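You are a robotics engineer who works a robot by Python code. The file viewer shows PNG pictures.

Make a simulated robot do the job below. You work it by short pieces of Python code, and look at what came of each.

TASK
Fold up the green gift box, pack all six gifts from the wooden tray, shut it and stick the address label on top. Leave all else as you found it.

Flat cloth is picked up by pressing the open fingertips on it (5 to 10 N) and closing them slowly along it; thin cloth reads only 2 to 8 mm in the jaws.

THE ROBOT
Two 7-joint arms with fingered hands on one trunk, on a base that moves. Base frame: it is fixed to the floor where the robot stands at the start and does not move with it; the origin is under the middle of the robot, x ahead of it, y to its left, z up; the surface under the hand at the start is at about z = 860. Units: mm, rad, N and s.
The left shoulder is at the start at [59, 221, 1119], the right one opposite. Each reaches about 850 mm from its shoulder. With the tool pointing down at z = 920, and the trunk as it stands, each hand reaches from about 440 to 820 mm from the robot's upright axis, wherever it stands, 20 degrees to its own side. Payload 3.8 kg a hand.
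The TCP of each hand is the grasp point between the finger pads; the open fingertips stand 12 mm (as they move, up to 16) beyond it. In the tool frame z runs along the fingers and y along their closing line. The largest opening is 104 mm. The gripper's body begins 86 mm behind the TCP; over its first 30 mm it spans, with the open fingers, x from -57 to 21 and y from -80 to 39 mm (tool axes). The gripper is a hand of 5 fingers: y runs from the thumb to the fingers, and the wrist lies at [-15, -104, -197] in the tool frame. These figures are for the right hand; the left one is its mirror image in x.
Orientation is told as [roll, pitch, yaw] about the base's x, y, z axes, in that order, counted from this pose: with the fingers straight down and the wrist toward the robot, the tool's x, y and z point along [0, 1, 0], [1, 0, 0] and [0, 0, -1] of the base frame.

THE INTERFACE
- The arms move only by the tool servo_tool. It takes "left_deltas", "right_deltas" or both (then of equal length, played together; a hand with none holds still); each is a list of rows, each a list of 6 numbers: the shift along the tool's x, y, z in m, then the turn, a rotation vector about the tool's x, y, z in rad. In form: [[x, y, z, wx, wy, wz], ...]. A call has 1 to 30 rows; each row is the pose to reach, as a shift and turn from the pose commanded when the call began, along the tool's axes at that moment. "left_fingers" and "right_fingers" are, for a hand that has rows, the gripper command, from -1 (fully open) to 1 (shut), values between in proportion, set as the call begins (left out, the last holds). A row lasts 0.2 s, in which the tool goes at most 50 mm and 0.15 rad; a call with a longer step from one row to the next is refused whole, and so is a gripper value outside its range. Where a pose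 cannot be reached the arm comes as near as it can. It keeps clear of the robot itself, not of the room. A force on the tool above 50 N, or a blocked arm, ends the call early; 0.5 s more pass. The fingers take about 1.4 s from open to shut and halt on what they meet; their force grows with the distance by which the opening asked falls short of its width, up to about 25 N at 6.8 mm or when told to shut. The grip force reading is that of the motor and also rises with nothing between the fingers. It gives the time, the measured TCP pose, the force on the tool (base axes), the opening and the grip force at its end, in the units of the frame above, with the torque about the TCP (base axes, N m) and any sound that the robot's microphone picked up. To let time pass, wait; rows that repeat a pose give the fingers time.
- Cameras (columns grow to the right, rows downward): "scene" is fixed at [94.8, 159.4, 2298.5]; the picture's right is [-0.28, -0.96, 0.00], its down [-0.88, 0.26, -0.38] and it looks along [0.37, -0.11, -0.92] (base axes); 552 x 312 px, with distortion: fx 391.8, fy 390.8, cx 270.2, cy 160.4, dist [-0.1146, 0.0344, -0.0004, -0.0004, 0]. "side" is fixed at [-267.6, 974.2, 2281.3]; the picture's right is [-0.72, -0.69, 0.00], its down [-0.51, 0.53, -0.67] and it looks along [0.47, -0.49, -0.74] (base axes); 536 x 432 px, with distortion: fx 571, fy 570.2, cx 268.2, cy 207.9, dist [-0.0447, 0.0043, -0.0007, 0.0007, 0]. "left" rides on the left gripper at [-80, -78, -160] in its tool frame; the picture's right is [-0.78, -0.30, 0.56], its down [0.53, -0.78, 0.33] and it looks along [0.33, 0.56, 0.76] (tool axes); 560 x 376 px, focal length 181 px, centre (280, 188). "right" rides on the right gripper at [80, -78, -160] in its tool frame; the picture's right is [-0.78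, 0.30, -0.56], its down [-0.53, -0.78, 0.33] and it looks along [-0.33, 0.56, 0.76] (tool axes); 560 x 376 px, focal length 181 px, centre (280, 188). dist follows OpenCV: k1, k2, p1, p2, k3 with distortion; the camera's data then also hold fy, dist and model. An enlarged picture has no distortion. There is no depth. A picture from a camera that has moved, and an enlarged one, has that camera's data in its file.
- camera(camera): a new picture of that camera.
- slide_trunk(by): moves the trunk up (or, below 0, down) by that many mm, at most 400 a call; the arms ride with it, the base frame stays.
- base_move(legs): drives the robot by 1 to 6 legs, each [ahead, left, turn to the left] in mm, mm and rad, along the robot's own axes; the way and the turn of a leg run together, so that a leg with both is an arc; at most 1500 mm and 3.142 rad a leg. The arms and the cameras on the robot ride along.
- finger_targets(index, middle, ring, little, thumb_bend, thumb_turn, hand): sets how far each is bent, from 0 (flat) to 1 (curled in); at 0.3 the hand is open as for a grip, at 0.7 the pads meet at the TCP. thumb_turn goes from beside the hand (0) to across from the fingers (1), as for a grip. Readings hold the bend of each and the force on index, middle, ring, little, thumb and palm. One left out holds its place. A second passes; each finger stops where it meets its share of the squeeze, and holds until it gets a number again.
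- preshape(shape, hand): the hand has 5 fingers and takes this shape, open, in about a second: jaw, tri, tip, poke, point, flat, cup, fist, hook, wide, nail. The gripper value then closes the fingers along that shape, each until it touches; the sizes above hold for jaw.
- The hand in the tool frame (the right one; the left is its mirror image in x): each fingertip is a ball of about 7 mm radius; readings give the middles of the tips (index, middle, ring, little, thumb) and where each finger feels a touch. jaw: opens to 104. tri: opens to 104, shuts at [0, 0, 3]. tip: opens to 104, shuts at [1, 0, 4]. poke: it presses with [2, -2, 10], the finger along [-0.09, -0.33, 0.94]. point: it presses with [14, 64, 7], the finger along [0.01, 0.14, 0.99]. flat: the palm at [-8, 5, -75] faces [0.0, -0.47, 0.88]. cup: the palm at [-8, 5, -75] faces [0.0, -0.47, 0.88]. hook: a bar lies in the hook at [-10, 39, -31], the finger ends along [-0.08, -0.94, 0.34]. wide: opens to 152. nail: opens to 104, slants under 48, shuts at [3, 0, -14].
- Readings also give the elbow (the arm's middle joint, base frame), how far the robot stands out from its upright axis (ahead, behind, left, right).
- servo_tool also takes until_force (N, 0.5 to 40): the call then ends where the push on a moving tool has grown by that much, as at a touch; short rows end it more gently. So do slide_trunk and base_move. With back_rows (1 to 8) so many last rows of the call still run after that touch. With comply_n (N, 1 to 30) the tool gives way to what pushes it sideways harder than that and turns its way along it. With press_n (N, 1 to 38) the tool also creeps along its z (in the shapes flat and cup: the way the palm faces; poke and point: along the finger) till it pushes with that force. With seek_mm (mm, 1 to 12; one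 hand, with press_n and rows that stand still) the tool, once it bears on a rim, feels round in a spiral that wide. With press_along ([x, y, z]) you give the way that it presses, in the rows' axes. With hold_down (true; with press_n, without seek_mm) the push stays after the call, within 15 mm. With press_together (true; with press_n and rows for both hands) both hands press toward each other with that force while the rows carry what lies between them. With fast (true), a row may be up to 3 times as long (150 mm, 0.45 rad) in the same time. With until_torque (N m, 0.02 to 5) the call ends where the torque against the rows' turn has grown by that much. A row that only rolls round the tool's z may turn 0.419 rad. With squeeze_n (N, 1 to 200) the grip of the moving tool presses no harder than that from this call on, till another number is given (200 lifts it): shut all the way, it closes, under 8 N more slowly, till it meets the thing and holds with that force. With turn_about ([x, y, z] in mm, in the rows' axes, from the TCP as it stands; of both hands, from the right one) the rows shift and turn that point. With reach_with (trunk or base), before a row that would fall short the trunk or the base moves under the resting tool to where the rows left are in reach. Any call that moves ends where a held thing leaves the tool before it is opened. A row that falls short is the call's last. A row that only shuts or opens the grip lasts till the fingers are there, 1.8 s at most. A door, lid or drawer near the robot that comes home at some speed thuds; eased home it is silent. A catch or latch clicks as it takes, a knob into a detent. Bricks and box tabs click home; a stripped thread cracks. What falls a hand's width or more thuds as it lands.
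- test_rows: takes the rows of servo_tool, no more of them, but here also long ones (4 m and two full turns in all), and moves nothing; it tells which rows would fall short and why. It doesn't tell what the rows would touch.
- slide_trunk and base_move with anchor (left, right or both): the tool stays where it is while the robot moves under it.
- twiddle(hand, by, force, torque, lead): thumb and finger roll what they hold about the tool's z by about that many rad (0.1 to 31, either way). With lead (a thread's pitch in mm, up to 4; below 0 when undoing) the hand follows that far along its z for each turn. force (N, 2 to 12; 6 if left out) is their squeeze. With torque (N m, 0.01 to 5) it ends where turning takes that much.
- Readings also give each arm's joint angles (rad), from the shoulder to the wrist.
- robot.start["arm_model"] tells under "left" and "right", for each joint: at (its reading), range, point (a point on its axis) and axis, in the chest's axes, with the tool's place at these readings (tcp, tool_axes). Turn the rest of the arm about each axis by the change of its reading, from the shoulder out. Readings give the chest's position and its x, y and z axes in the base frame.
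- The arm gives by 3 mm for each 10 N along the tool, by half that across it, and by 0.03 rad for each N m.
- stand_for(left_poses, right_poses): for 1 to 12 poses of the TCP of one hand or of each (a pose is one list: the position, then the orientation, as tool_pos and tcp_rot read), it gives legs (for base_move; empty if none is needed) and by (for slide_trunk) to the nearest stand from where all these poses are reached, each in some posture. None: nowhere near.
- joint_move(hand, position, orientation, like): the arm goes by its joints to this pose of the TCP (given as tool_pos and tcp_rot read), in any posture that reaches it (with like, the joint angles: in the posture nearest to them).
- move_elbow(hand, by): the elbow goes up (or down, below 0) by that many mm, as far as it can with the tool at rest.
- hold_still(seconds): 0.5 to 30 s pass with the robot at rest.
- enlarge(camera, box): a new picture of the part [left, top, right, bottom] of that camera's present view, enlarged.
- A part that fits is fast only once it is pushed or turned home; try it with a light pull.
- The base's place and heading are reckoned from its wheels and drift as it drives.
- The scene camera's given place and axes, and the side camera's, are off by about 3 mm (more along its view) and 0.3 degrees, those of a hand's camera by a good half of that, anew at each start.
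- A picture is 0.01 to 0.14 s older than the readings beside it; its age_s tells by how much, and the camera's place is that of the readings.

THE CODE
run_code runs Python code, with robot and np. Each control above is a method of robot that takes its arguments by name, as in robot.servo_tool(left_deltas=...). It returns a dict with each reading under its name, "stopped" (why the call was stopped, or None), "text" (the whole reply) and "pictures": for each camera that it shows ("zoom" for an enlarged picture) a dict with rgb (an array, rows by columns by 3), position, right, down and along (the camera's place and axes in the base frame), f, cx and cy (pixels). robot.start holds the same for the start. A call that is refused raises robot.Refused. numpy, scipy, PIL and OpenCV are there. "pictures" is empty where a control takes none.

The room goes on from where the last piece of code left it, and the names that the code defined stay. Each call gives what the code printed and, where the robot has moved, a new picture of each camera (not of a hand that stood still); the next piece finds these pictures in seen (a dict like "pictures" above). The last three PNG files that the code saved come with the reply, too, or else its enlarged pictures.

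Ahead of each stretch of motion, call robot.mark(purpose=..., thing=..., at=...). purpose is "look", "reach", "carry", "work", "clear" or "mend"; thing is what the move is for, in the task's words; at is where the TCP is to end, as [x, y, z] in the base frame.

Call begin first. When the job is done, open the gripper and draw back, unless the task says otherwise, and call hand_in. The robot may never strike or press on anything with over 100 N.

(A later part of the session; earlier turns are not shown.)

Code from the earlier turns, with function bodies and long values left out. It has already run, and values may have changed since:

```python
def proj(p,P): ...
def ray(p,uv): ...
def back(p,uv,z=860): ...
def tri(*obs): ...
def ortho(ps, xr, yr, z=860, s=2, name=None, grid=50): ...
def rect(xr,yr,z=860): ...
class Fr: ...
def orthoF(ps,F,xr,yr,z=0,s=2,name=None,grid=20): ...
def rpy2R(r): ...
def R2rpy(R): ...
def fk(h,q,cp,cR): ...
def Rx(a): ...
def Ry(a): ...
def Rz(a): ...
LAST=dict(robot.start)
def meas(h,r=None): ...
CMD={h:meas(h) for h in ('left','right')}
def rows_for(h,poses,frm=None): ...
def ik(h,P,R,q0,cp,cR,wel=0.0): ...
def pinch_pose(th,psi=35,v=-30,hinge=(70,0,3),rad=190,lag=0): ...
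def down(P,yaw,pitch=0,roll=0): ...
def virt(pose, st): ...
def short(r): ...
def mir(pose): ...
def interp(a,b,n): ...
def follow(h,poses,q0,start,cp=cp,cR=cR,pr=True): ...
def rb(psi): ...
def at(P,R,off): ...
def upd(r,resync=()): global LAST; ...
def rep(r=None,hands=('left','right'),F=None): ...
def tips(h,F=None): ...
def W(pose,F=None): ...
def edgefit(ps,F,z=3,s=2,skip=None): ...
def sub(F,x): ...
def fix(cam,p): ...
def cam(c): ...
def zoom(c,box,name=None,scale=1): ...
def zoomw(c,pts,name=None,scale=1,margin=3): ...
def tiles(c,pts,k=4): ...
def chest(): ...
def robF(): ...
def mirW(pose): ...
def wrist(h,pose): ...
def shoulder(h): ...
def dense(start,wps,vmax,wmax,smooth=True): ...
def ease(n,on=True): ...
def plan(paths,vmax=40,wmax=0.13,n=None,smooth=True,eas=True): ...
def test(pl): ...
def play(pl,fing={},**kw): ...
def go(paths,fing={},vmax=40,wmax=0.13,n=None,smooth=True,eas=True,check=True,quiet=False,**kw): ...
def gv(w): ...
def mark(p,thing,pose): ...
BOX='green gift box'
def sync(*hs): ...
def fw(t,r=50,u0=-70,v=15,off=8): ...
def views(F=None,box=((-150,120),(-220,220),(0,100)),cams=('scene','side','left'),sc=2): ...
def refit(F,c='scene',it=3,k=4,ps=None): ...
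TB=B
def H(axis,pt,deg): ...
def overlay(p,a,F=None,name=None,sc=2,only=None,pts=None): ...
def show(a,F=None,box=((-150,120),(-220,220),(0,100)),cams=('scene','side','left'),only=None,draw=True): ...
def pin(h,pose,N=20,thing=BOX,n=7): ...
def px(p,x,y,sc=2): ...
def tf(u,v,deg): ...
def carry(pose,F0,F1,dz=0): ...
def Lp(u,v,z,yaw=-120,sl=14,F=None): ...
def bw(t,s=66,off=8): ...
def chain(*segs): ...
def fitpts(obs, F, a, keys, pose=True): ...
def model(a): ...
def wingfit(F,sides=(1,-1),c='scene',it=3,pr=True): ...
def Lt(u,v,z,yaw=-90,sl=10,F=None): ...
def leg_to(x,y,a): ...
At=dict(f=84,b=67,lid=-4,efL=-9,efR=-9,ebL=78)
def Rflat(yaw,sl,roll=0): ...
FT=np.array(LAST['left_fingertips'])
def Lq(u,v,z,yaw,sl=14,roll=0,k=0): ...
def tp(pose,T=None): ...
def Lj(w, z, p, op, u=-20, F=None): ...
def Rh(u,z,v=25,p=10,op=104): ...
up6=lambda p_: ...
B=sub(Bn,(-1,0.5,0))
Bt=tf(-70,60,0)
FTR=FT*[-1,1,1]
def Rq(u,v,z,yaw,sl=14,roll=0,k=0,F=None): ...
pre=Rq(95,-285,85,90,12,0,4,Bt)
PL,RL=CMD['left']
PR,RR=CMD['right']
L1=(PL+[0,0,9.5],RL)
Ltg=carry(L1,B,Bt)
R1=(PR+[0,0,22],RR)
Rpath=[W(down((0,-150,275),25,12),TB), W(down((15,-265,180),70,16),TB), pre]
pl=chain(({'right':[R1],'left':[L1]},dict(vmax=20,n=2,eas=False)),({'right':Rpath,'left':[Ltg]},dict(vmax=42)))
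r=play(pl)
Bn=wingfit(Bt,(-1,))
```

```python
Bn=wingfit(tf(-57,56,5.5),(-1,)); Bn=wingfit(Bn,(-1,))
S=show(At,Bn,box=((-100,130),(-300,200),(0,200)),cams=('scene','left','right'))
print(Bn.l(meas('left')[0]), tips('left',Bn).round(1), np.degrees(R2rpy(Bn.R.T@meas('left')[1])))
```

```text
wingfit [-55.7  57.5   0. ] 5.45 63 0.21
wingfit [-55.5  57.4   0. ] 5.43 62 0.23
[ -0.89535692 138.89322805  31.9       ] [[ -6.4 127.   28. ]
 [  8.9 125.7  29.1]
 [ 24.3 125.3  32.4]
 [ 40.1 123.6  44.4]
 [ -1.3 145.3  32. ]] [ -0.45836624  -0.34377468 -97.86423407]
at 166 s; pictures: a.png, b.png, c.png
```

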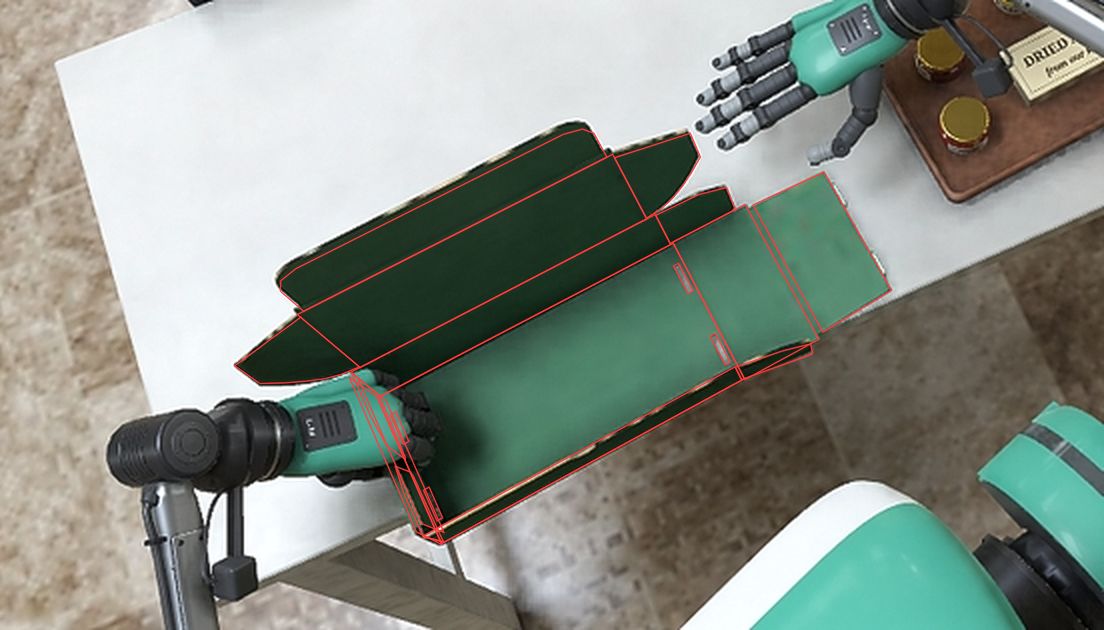

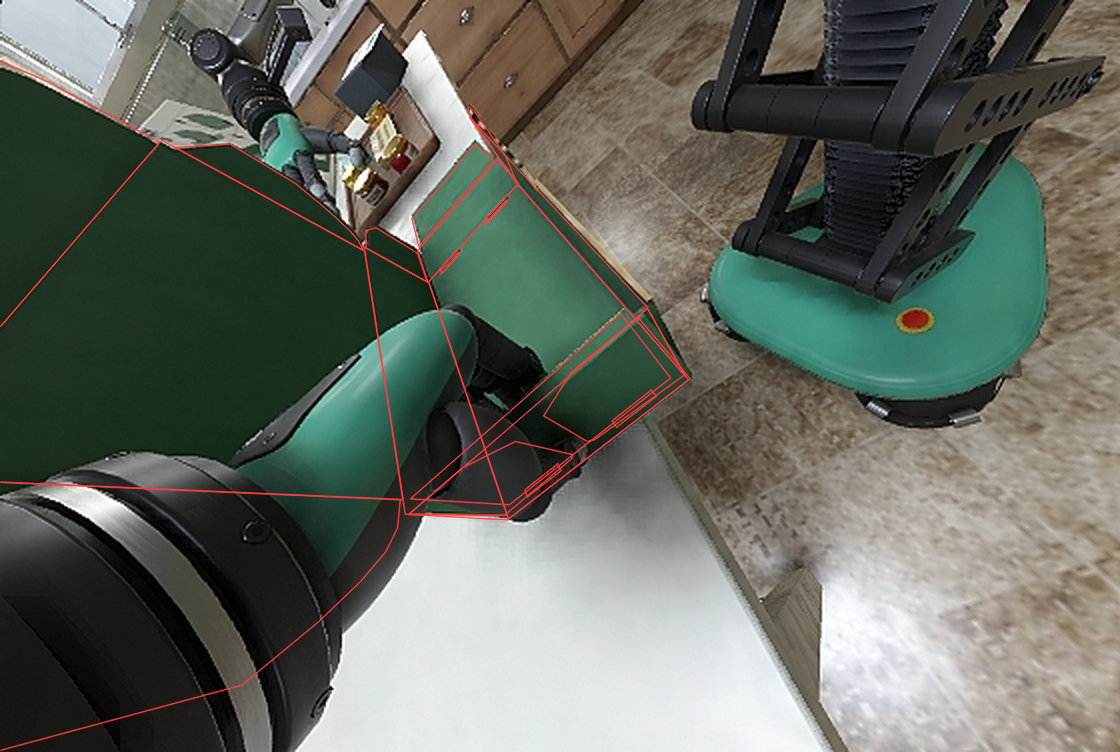

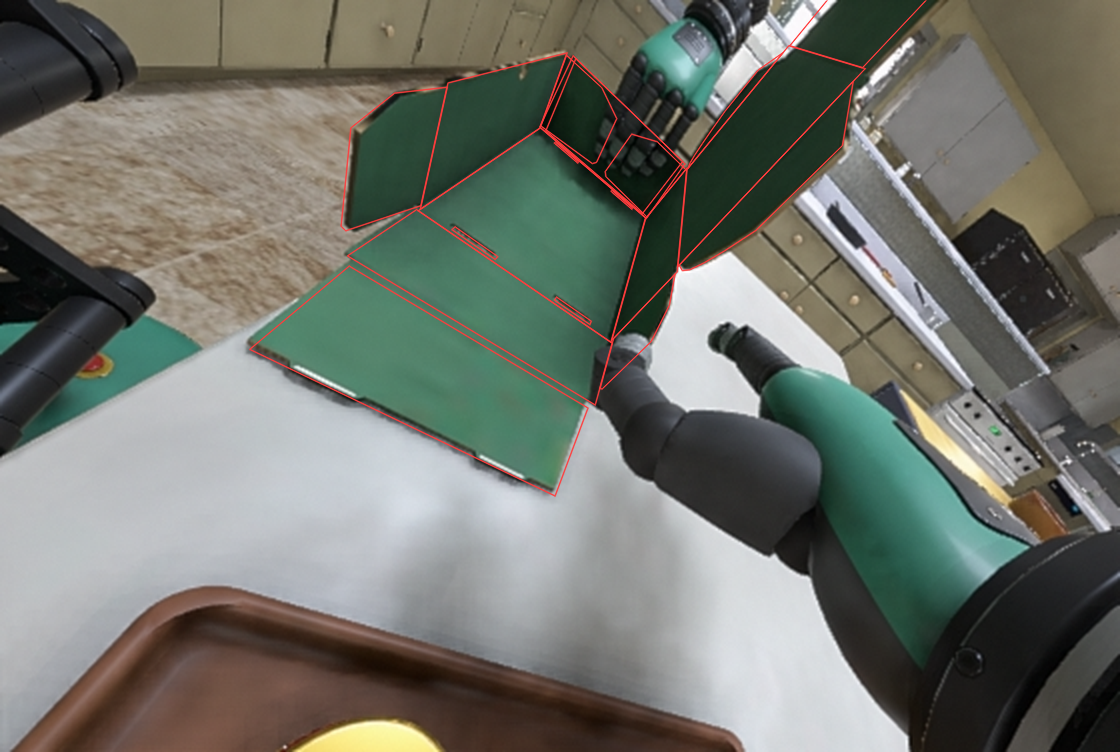

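```python
B=Bn; sync('left'); PL,RL=CMD['left']
L1=(PL+[0,0,5],RL); L2=(PL+TB.R@[5,0,5.5],Rz(-3)@RL)
mark('carry',BOX,L2)
pl={'left':[L1,(0.5*(L1[0]+L2[0]),Rz(-1.5)@RL),L2,L2]}
r=play(pl); rep(r,('left',))
def wfit(F0,sides=(-1,)):
    # coarse search over yaw about the left hand's pinch, then refine
    best=None
    for d in (0,-2,2,-4,4,-6):
        c=F0.w([0,138,0]); a=F0.a+np.radians(d); o=c-np.array([-np.sin(a),np.cos(a),0])*138
        try: F=wingfit(Fr(o[0],o[1],a),sides,pr=False)
        except Exception: continue
        n=LASTN[0] if 'LASTN' in globals() else 0
        print(d,TB.l(F.o).round(1),round(np.degrees(F.a-TB.a),2))
    return F
Bn=wingfit(tf(-63,58,0),(-1,))
S=show(At,Bn,box=((-100,130),(-300,200),(0,200)),cams=('scene','right'))
```

```text
t=167.2 stopped=None | left joints allow a turn about the tool's z of: [1.745, -4.014]
  left box [  4.7 140.3  31.8] err [ 0.6  1.8 -5.6] 0.5 F [-1.   1.3  1.1] w 9.9 ff [13.8, 5.8, 0.8, 0.0, 20.6, 0.0] q [ 1.22  0.62 -0.84  1.37  1.72 -1.73 -1.32]
wingfit [-54.   60.1   0. ] 4.01 62 0.23
at 167 s; pictures: scene, left, side, a.png, b.png
```

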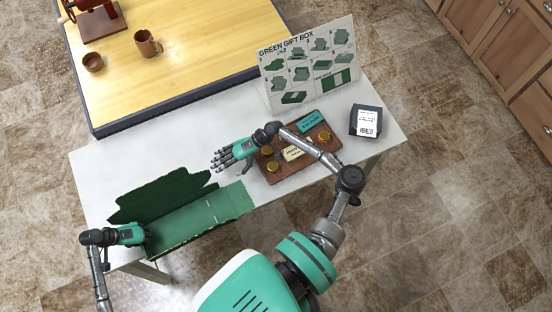

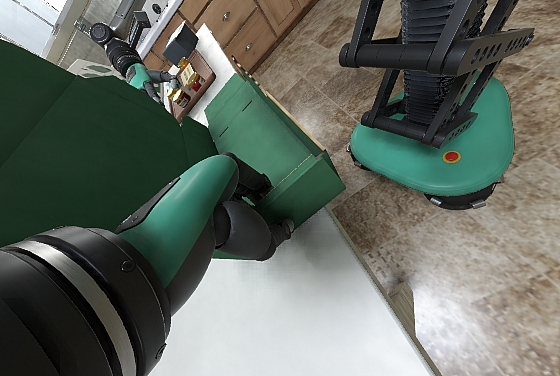

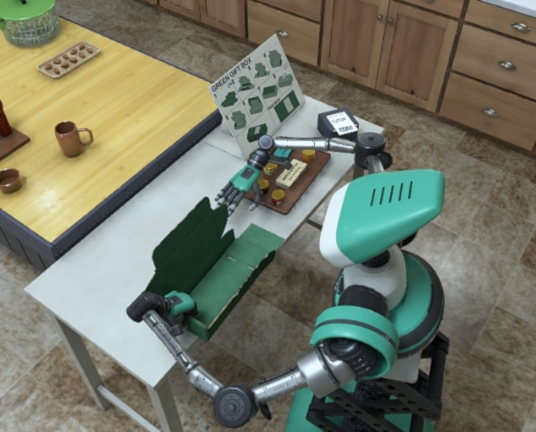

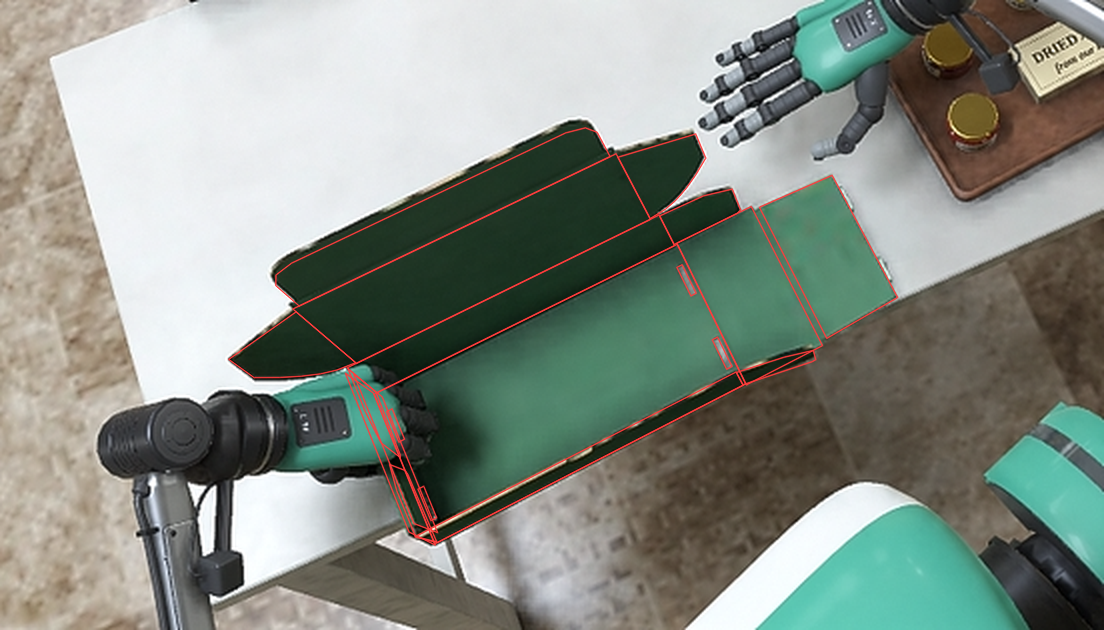

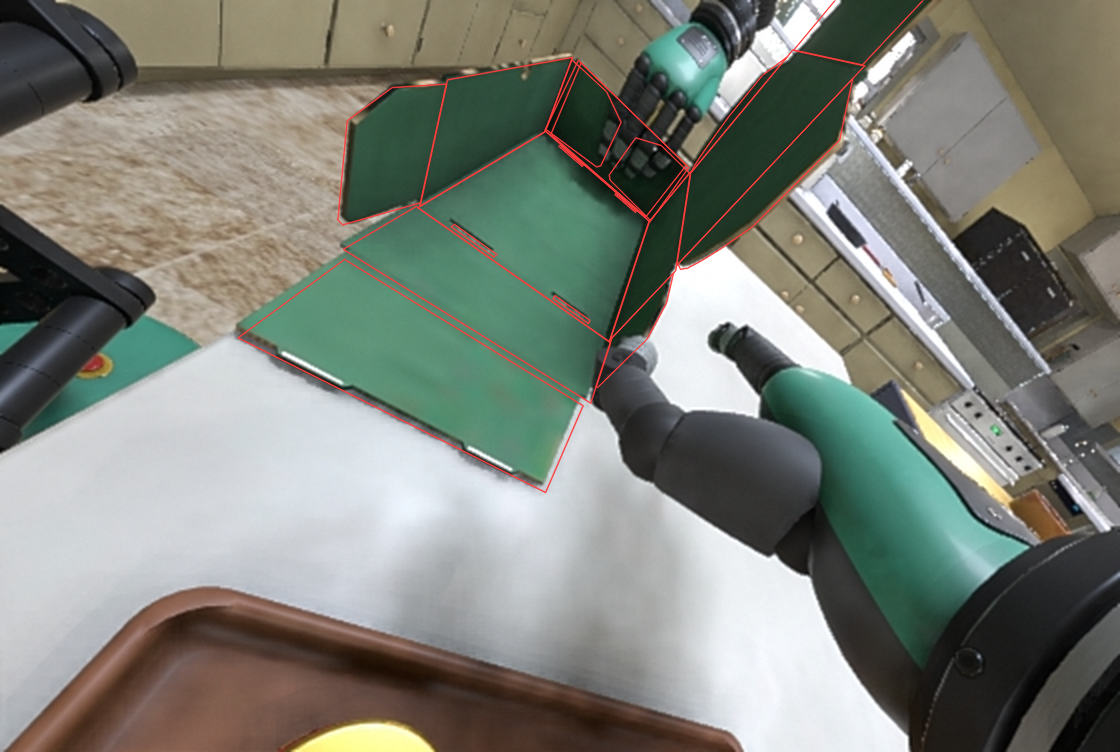

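```python
B=Bn; B2=B; FTR=np.array(LAST['right_fingertips']); sync('right','left')
def about(F,uv,deg):
    c=F.w([*uv,0]); a=F.a+np.radians(deg); o=c-Rz(np.degrees(a))@np.array([*uv,0]); return Fr(o[0],o[1],a)
Bt=about(B,(-1,138),-6.0); print(TB.l(Bt.o))
p1=[Rq(88,-240,62,90,11,0,4),Rq(93,-192,33,90,10,0,4)]
p2=[Rq(80,-188,31,90,10,0,4,about(B,(-1,138),-1)),Rq(80,-188,31,90,10,0,4,Bt)]
pl=chain(({'right':p1},dict(vmax=35)),({'right':p2},dict(vmax=14)))
assert test(pl)
mark('work',BOX,p2[-1])
r=play(pl); rep(r)
Bn=wingfit(Bt,(-1,)); print(tips('right',Bn).round(0).tolist())
S=show(At,Bn,box=((-100,130),(-300,200),(0,200)),cams=('scene','right'))
```

```text
[-68.41902968  59.6983741    0.        ]
t=169.7 stopped=None | right joints allow a turn about the tool's z of: [0.524, -2.269]
  left box [ -1.1 137.9  32.5] err [-0.5  0.1  0.7] 0.2 F [-0.  -0.5  1.9] w 8.8 ff [13.1, 4.8, 3.0, 0.4, 21.1, 0.0] q [ 1.23  0.62 -0.84  1.37  1.72 -1.74 -1.32]
  right box [  92.4 -219.8  -19.3] err [-1.7 -1.8  0.1] 0.2 F [ 0.4  0.3 -0.2] w 62.2 ff [0.0, 0.1, 0.1, 0.0, 0.0, 0.0] q [ 1.1   1.21 -1.14  1.66  2.22 -0.85 -1.19]
wingfit [-69.2  60.9   0. ] -2.31 63 0.23
[[119.0, -124.0, 34.0], [142.0, -114.0, 31.0], [164.0, -123.0, 35.0], [186.0, -146.0, 42.0], [82.0, -193.0, 33.0]]
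at 170 s; pictures: scene, right, side, a.png, b.png
```

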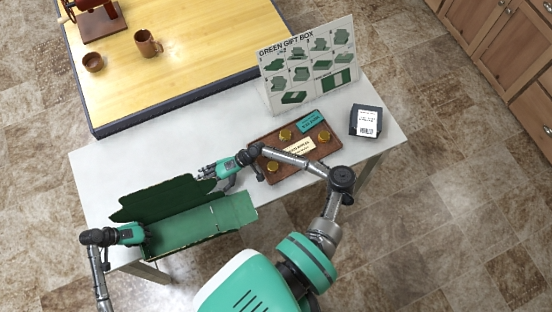

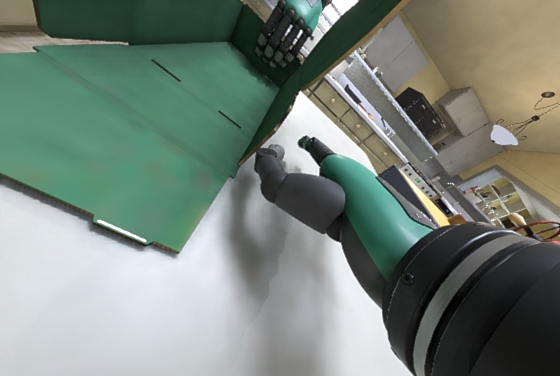

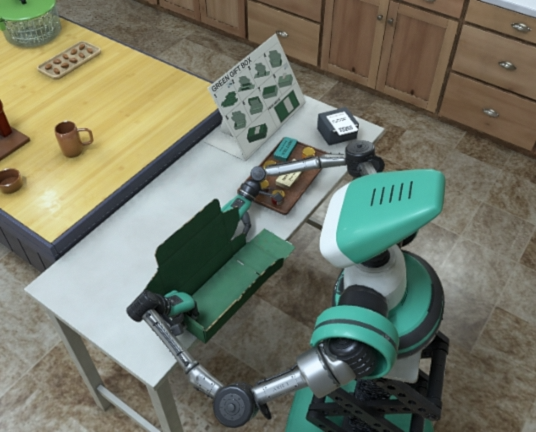

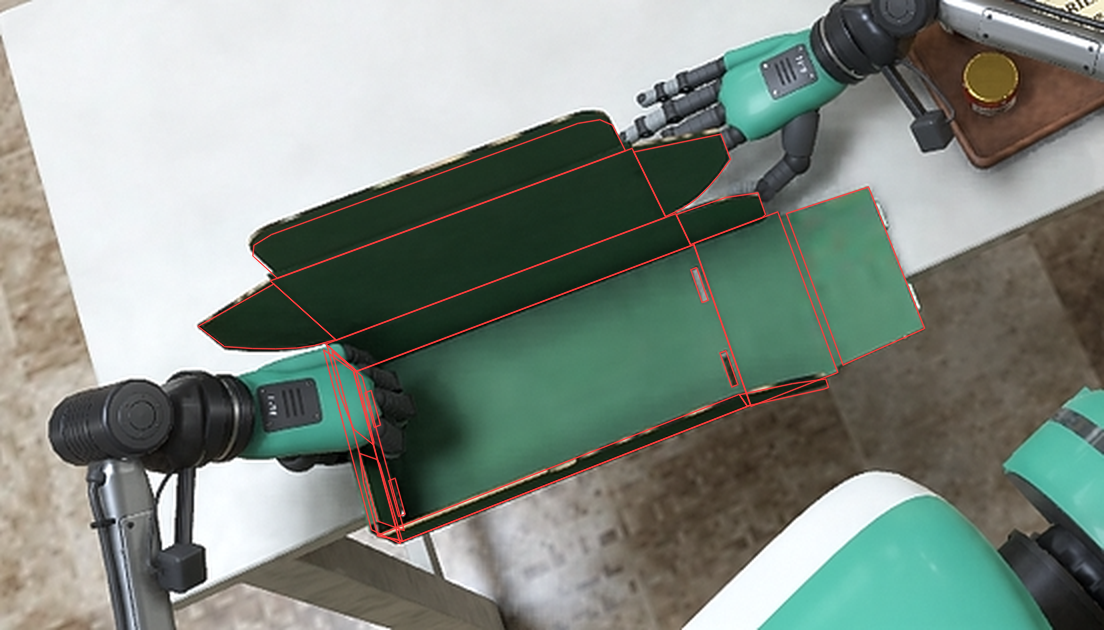

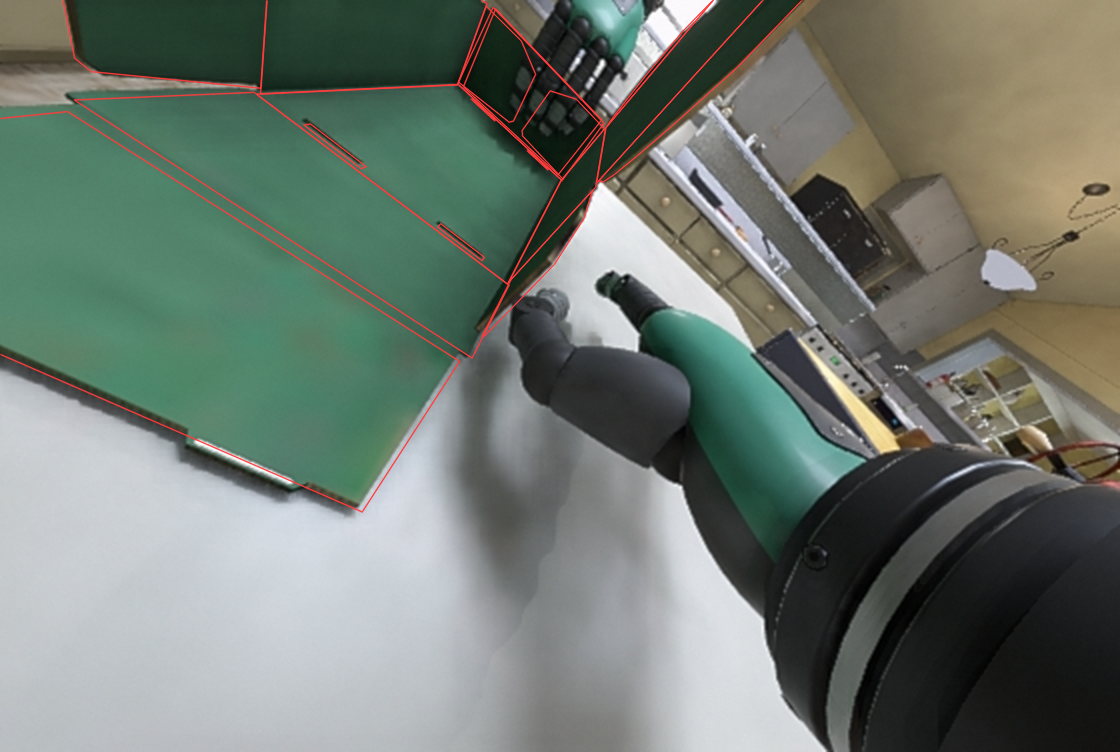

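```python
B=Bn; B2=B; sync('left')
Rn=down((0,0,0),-90,-5)[1]
hover=W(at((10,74,19),Rn,(11,59.5,4)),B); tgt=W(at((10,74,10.5),Rn,(11,59.5,4)),B)
mark('reach',BOX,hover)
pl=plan({'left':[hover]},vmax=6,n=5); pl['left']=[CMD['left']]*2+pl['left']
r=play(pl,{'left':-1}); rep(r,('left',)); print(tips('left').round(1).tolist())
sync('left')
r=pin('left',tgt,N=22,n=6)
Bn=wingfit(B,(-1,))
pz=zoomw('right',B.w(rect((-75,75),(100,150),0)+rect((-75,75),(100,150),85)),'a.png',2)
pz2=zoomw('left',B.w(rect((-80,-10),(120,150),0)+rect((-80,-10),(120,150),85)),'b.png',2)
```

```text
t=173.3 stopped=None | left joints allow a turn about the tool's z of: [1.92, -3.84]
  left box [ -0.7 133.6  28.4] err [0.3 0.6 0.2] 0.5 F [-0.5  0.2 -0.4] w 98.5 ff [0.0, 0.0, 0.0, 0.1, 0.1, 0.0] q [ 1.23  0.64 -0.87  1.44  1.65 -1.7  -1.24]
[[-7.2, 76.6, 20.8], [9.8, 74.7, 19.0], [26.4, 74.2, 23.0], [41.9, 74.9, 42.3], [-0.1, 192.3, 32.4]]
t=175.6 stopped=None | left joints allow a turn about the tool's z of: [1.92, -2.618]
  left box [ -1.1 133.6  17.8] err [-0.1 -0.3  6.7] 2.6 F [-1.3  6.1 22.7] w 98.6 ff [0.0, 22.7, 0.1, 0.0, 0.0, 0.0] q [ 1.19  0.64 -0.85  1.43  1.66 -1.67 -1.27]
[[-7.0, 76.3, 12.5], [10.1, 75.5, 11.1], [26.5, 74.3, 15.5], [41.6, 75.9, 35.1], [-1.0, 192.5, 19.3]]
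wingfit [-70.7  61.5   0. ] -2.86 63 0.23
at 176 s; pictures: scene, right, left, side, a.png, b.png
```

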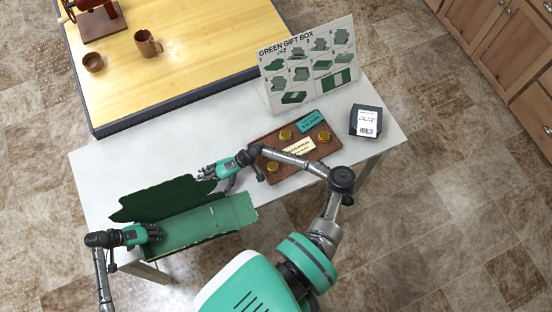

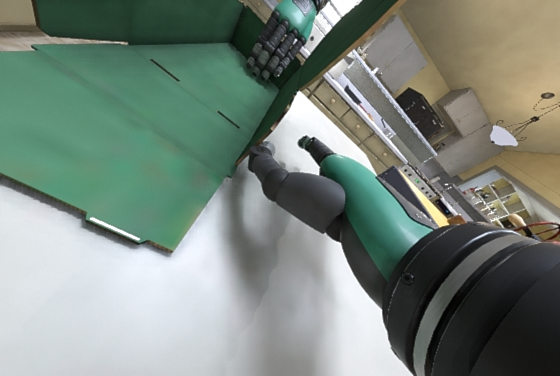

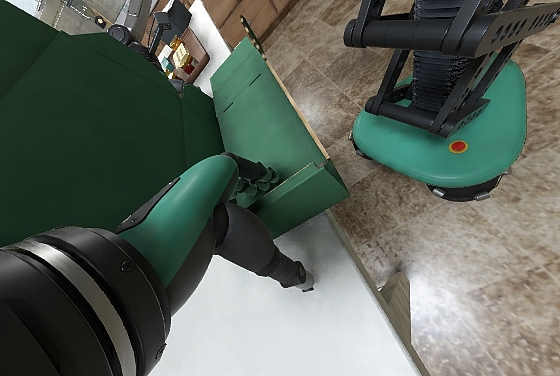

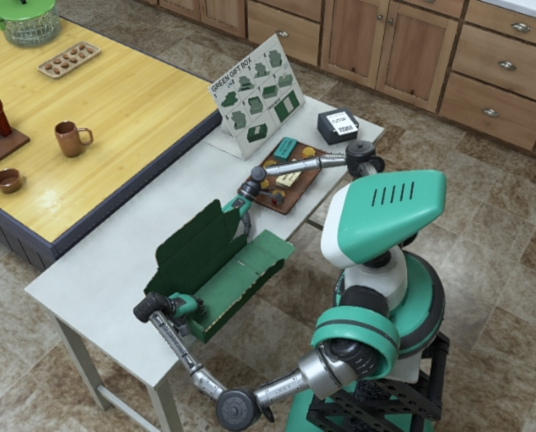

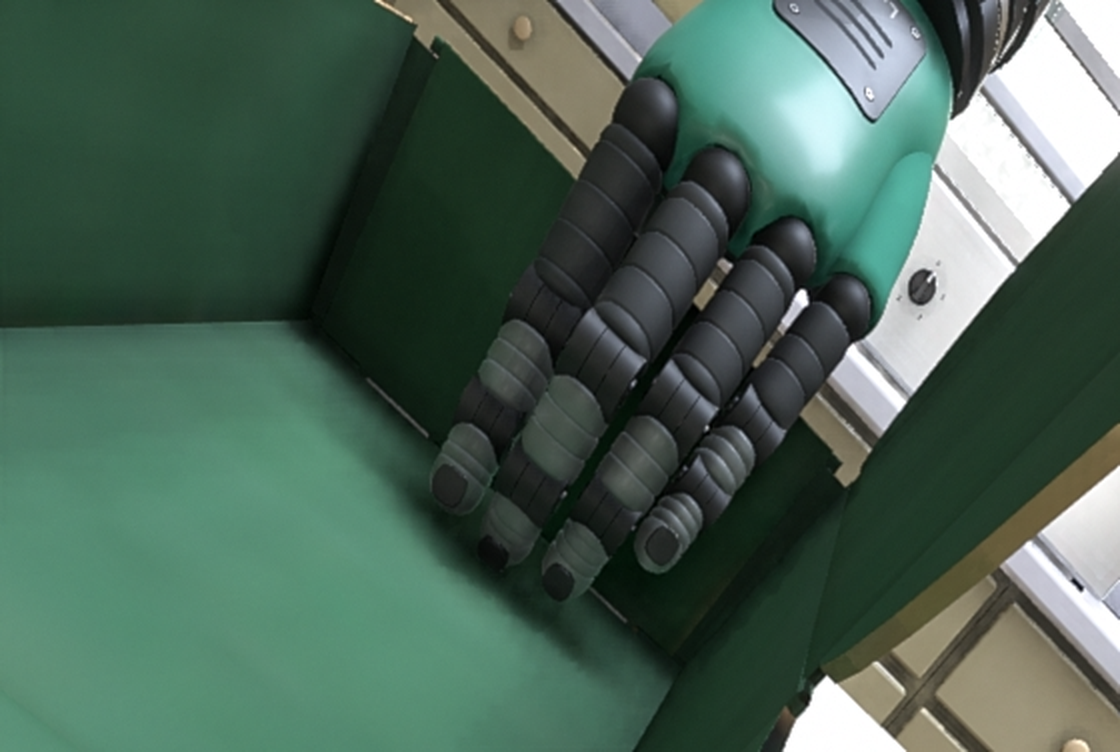

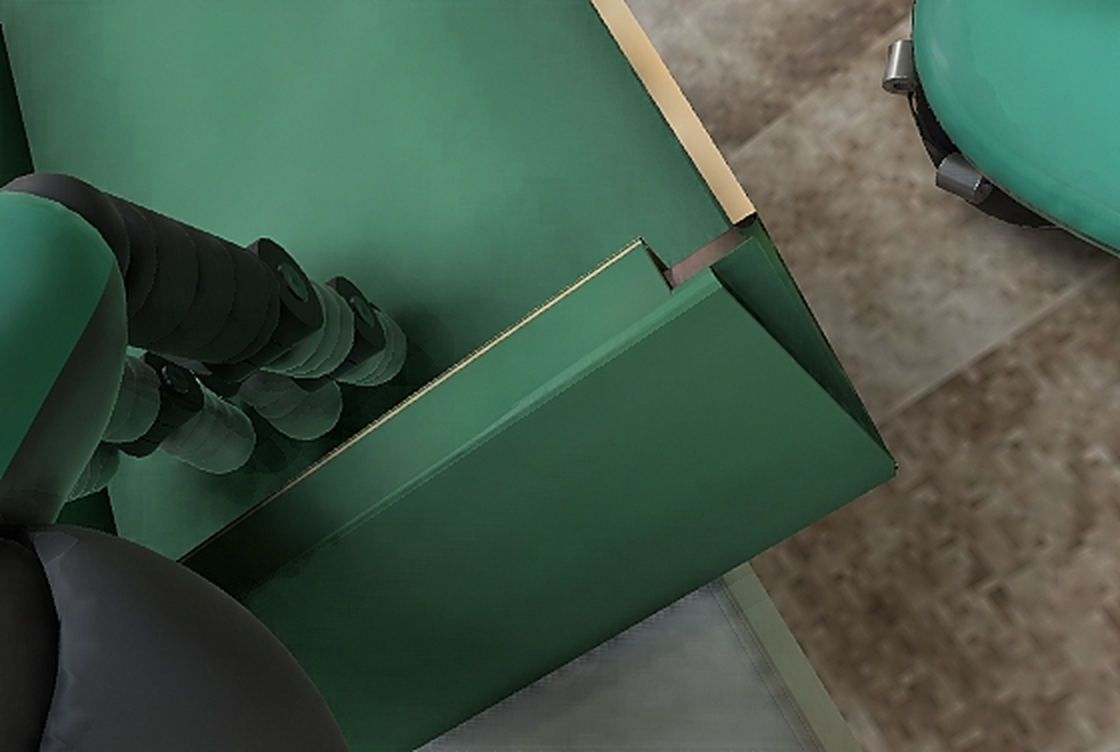

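```python
B=Bn; B2=B; sync('right')
T_=lambda u,v,yaw=91: Rq(u,v,31,yaw,10,0,4)
ear=[T_(68,-189),T_(53,-181),T_(46,-167),T_(44.5,-148,92),T_(44.5,-124,92),T_(44,-99,92)]
mark('work',BOX,ear[-1])
r=go({'right':ear},vmax=16); rep(r,('left',)); 
Bn=wingfit(B,(-1,)); print(tips('right',Bn).round(0).tolist())
At['ebR']=150
S=show(At,Bn,box=((-30,130),(-220,-40),(0,100)),cams=('scene','side','right'))
```

```text
t=177.9 stopped=None | right joints allow a turn about the tool's z of: [0.349, -2.618]
  right box [  94.8 -112.6  -19. ] err [-0.6  2.8  0.4] 0.5 F [ 2.2 -1.5  0. ] w 72.4 ff [0.7, 0.1, 0.0, 0.0, 0.4, 1.8] q [ 1.19  1.05 -1.24  1.77  1.98 -0.7  -0.9 ]
t=177.9 stopped=None | right joints allow a turn about the tool's z of: [0.349, -2.618]
  left box [ -1.4 133.9  17.4] err [-0.7  0.4  6.3] 2.2 F [-2.7  6.3 22.2] w 98.1 ff [0.0, 21.9, 0.0, 0.0, 0.0, 0.0] q [ 1.19  0.64 -0.86  1.43  1.66 -1.67 -1.27]
wingfit [-70.9  61.5   0. ] -2.79 52 0.22
[[80.0, -29.0, 35.0], [103.0, -18.0, 32.0], [126.0, -27.0, 35.0], [148.0, -50.0, 42.0], [34.0, -103.0, 36.0]]
at 178 s; pictures: scene, right, side, a.png, b.png, c.png
```

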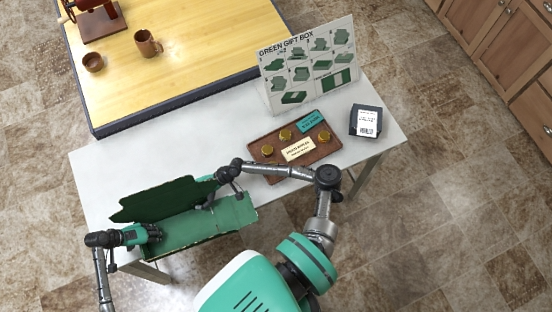

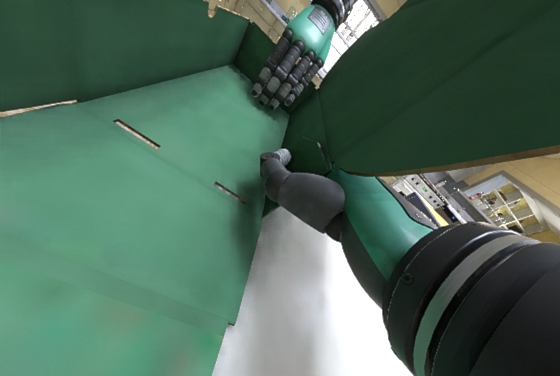

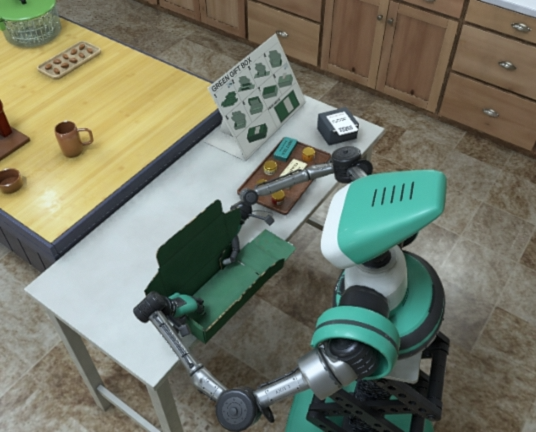

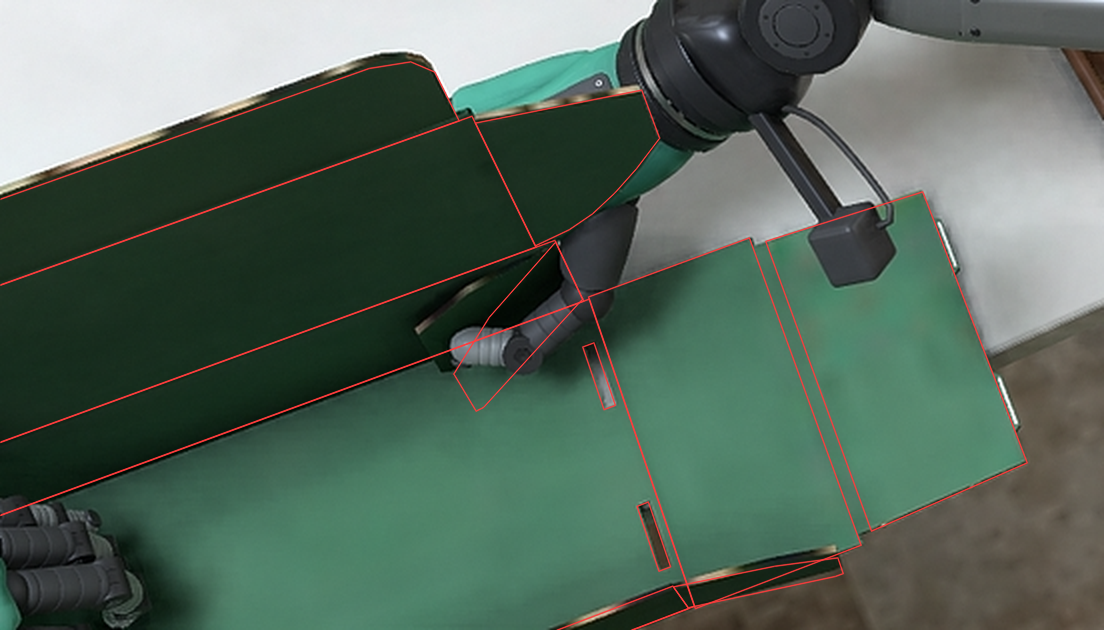

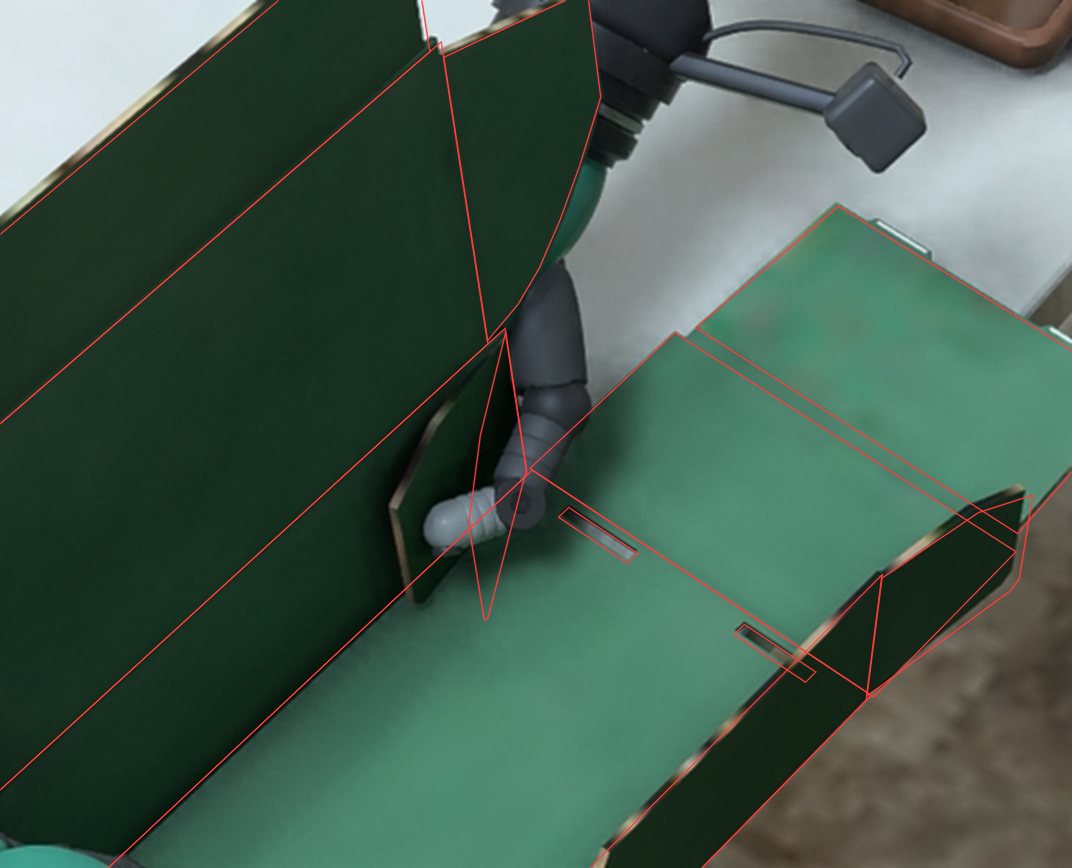

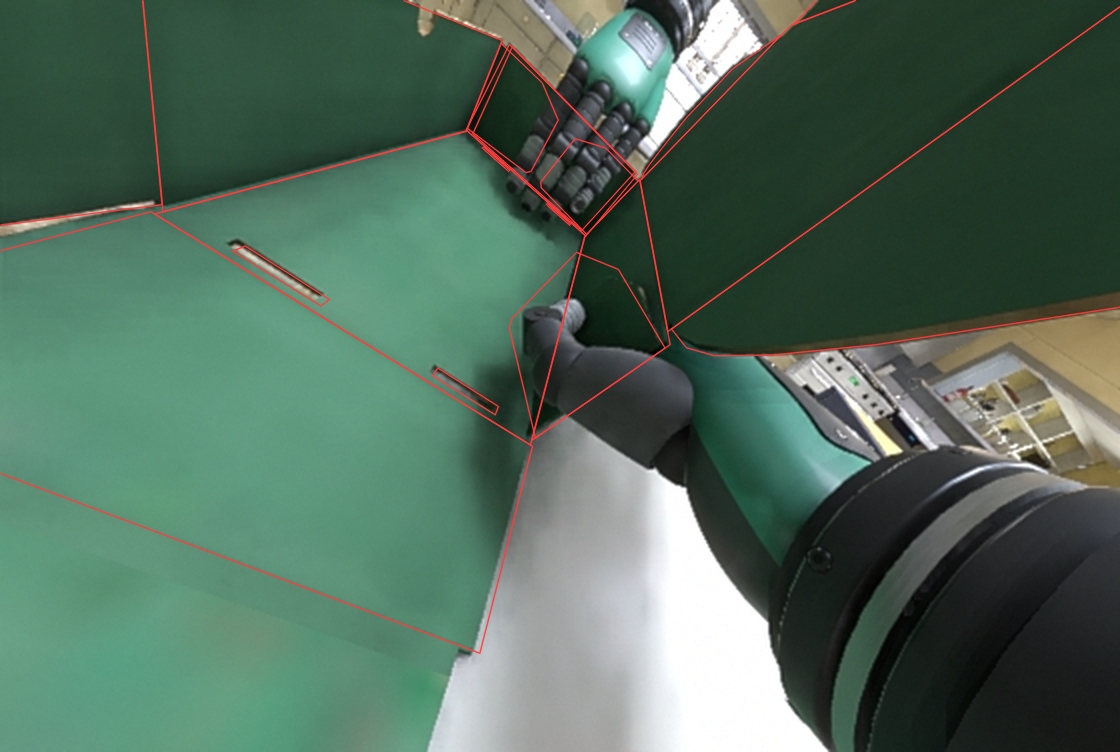

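```python
B=Bn; B2=B
out=[T_(44,-135,92),T_(44,-180,92),Rq(40,-250,42,90,11,0,4),Rq(-10,-305,55,86,12,0,4)]
mark('clear',BOX,out[-1])
pl=plan({'right':out},vmax=30); assert test(pl)
r=play(pl); rep(r)
if r['stopped']:
    print(tips('right').round(0).tolist())
At['ebR']=88
S=show(At,B,box=((-30,130),(-200,-80),(0,100)),cams=('scene','side','right'))
```

```text
t=179.7 stopped=stopped in row 4 (right hand): the held thing left the tool; the commanded pose is now the measured one | right joints allow a turn about the tool's z of: [0.349, -2.618] | stopped in row 4 (right hand): the held thing left the tool; the commanded pose is now the measured one
  left box [ -1.6 134.7  16.9] err [-1.3  1.3  5.8] 2.4 F [-3.   7.7 22.7] w 98.7 ff [0.1, 22.4, 0.1, 0.0, 0.1, 0.0] q [ 1.19  0.64 -0.85  1.43  1.66 -1.67 -1.27]
  right box [  94.6 -153.8  -17.2] err [0. 0. 0.] 0.0 F [ 0.4 -0.6 -0.2] w 65.9 ff [1.7, 0.0, 0.0, 0.0, 0.4, 0.0] q [ 1.11  1.16 -1.18  1.81  2.06 -0.74 -1.  ]
[[80.0, -68.0, 43.0], [103.0, -59.0, 33.0], [126.0, -68.0, 37.0], [148.0, -91.0, 44.0], [39.0, -138.0, 32.0]]
at 180 s; pictures: scene, right, side, a.png, b.png, c.png
```

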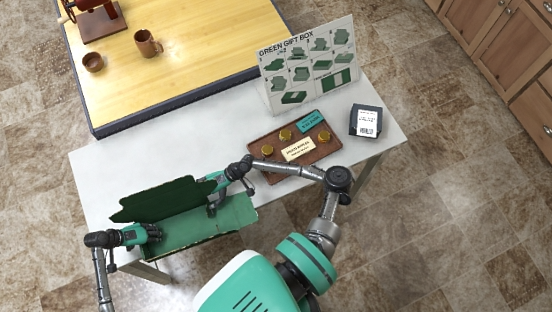

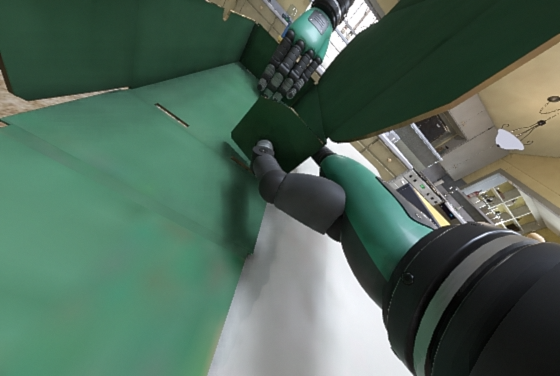

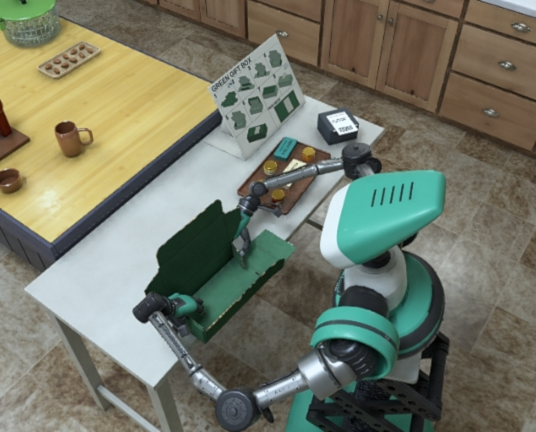

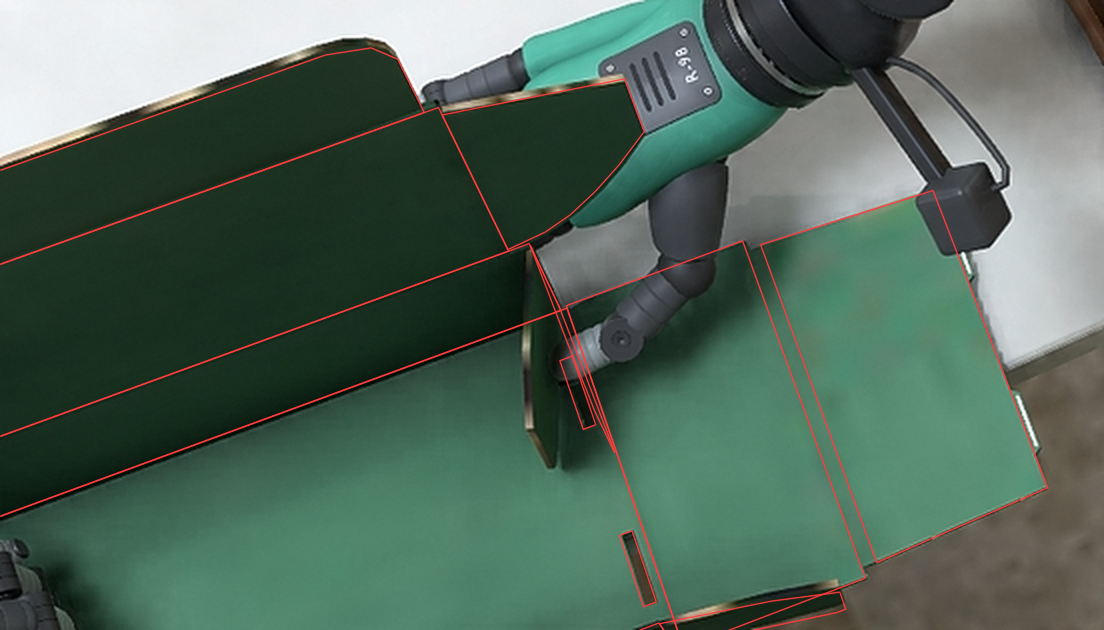

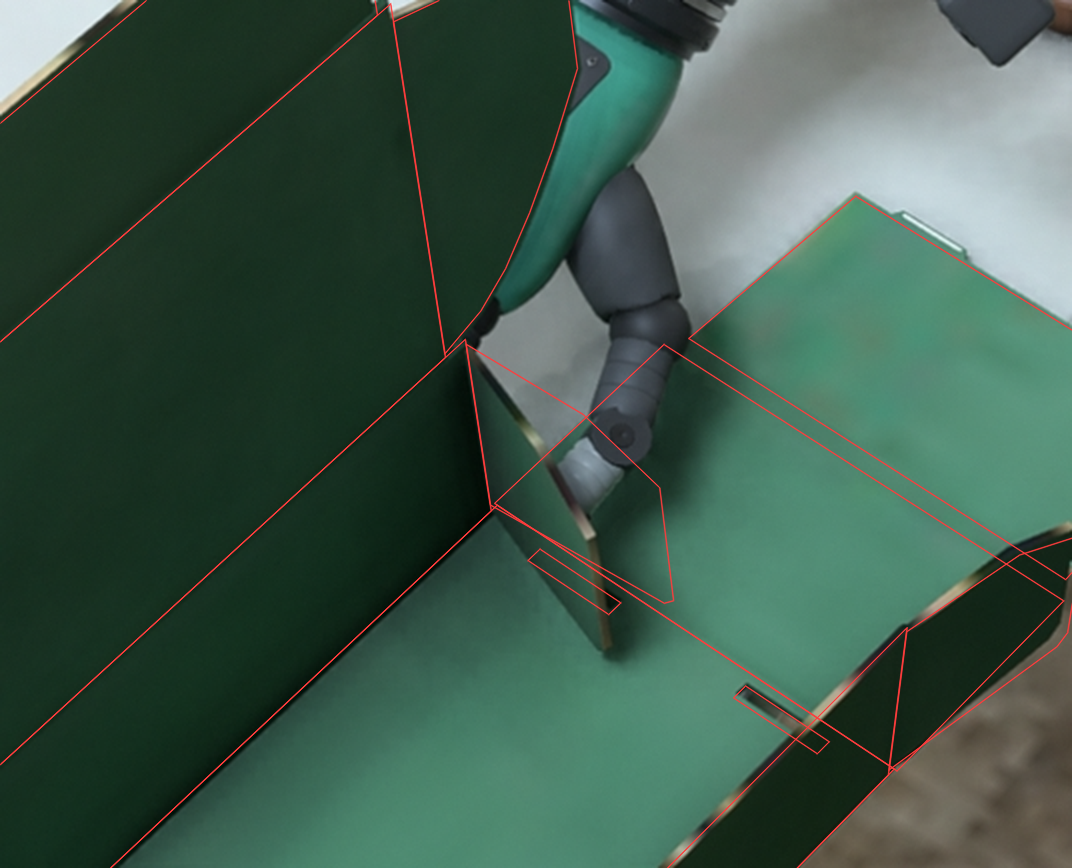

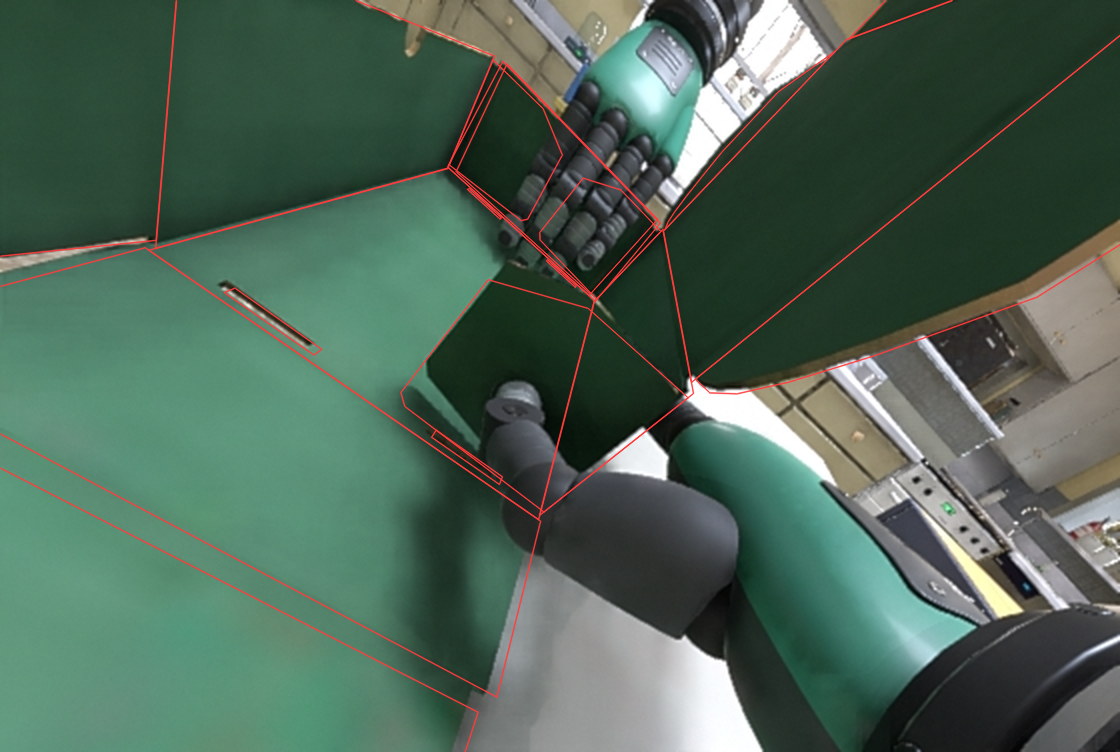

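```python
sync('right')
out=[T_(46,-180,92),Rq(40,-250,42,90,11,0,4),Rq(-10,-305,55,86,12,0,4)]
r=go({'right':out},vmax=30)
if r['stopped']:
    sync('right'); r=go({'right':out[1:]},vmax=30)
print(LAST['right_fingertips'])
S=show(At,B,box=((-30,130),(-200,-80),(0,100)),cams=('scene','side','right'))
```

```text
t=180.7 stopped=stopped in row 3 (right hand): the held thing left the tool; the commanded pose is now the measured one | right joints allow a turn about the tool's z of: [0.349, -2.443] | stopped in row 3 (right hand): the held thing left the tool; the commanded pose is now the measured one
  right box [  95.9 -168.1  -16.3] err [0. 0. 0.] 0.0 F [ 1.   0.6 -0.3] w 61.9 ff [0.1, 0.0, 0.0, 0.0, 0.1, 0.1] q [ 1.08  1.2  -1.14  1.82  2.09 -0.75 -1.03]
t=183.5 stopped=None | right joints allow a turn about the tool's z of: [1.222, -2.618]
  right box [  40.2 -328.4    3.4] err [ 0.9 -0.  -1.9] 0.3 F [-0.4  0.3 -0.9] w 61.9 ff [0.0, 0.1, 0.0, 0.0, 0.1, 0.1] q [ 0.95  1.8  -1.18  2.07  2.6  -0.73 -1.49]
[[12.2, 95.3, -25.0], [-11.0, 105.8, -18.7], [-33.4, 97.3, -24.9], [-54.8, 77.6, -39.1], [52.7, 32.8, -41.6]]
at 184 s; pictures: scene, right, side, a.png, b.png, c.png
```

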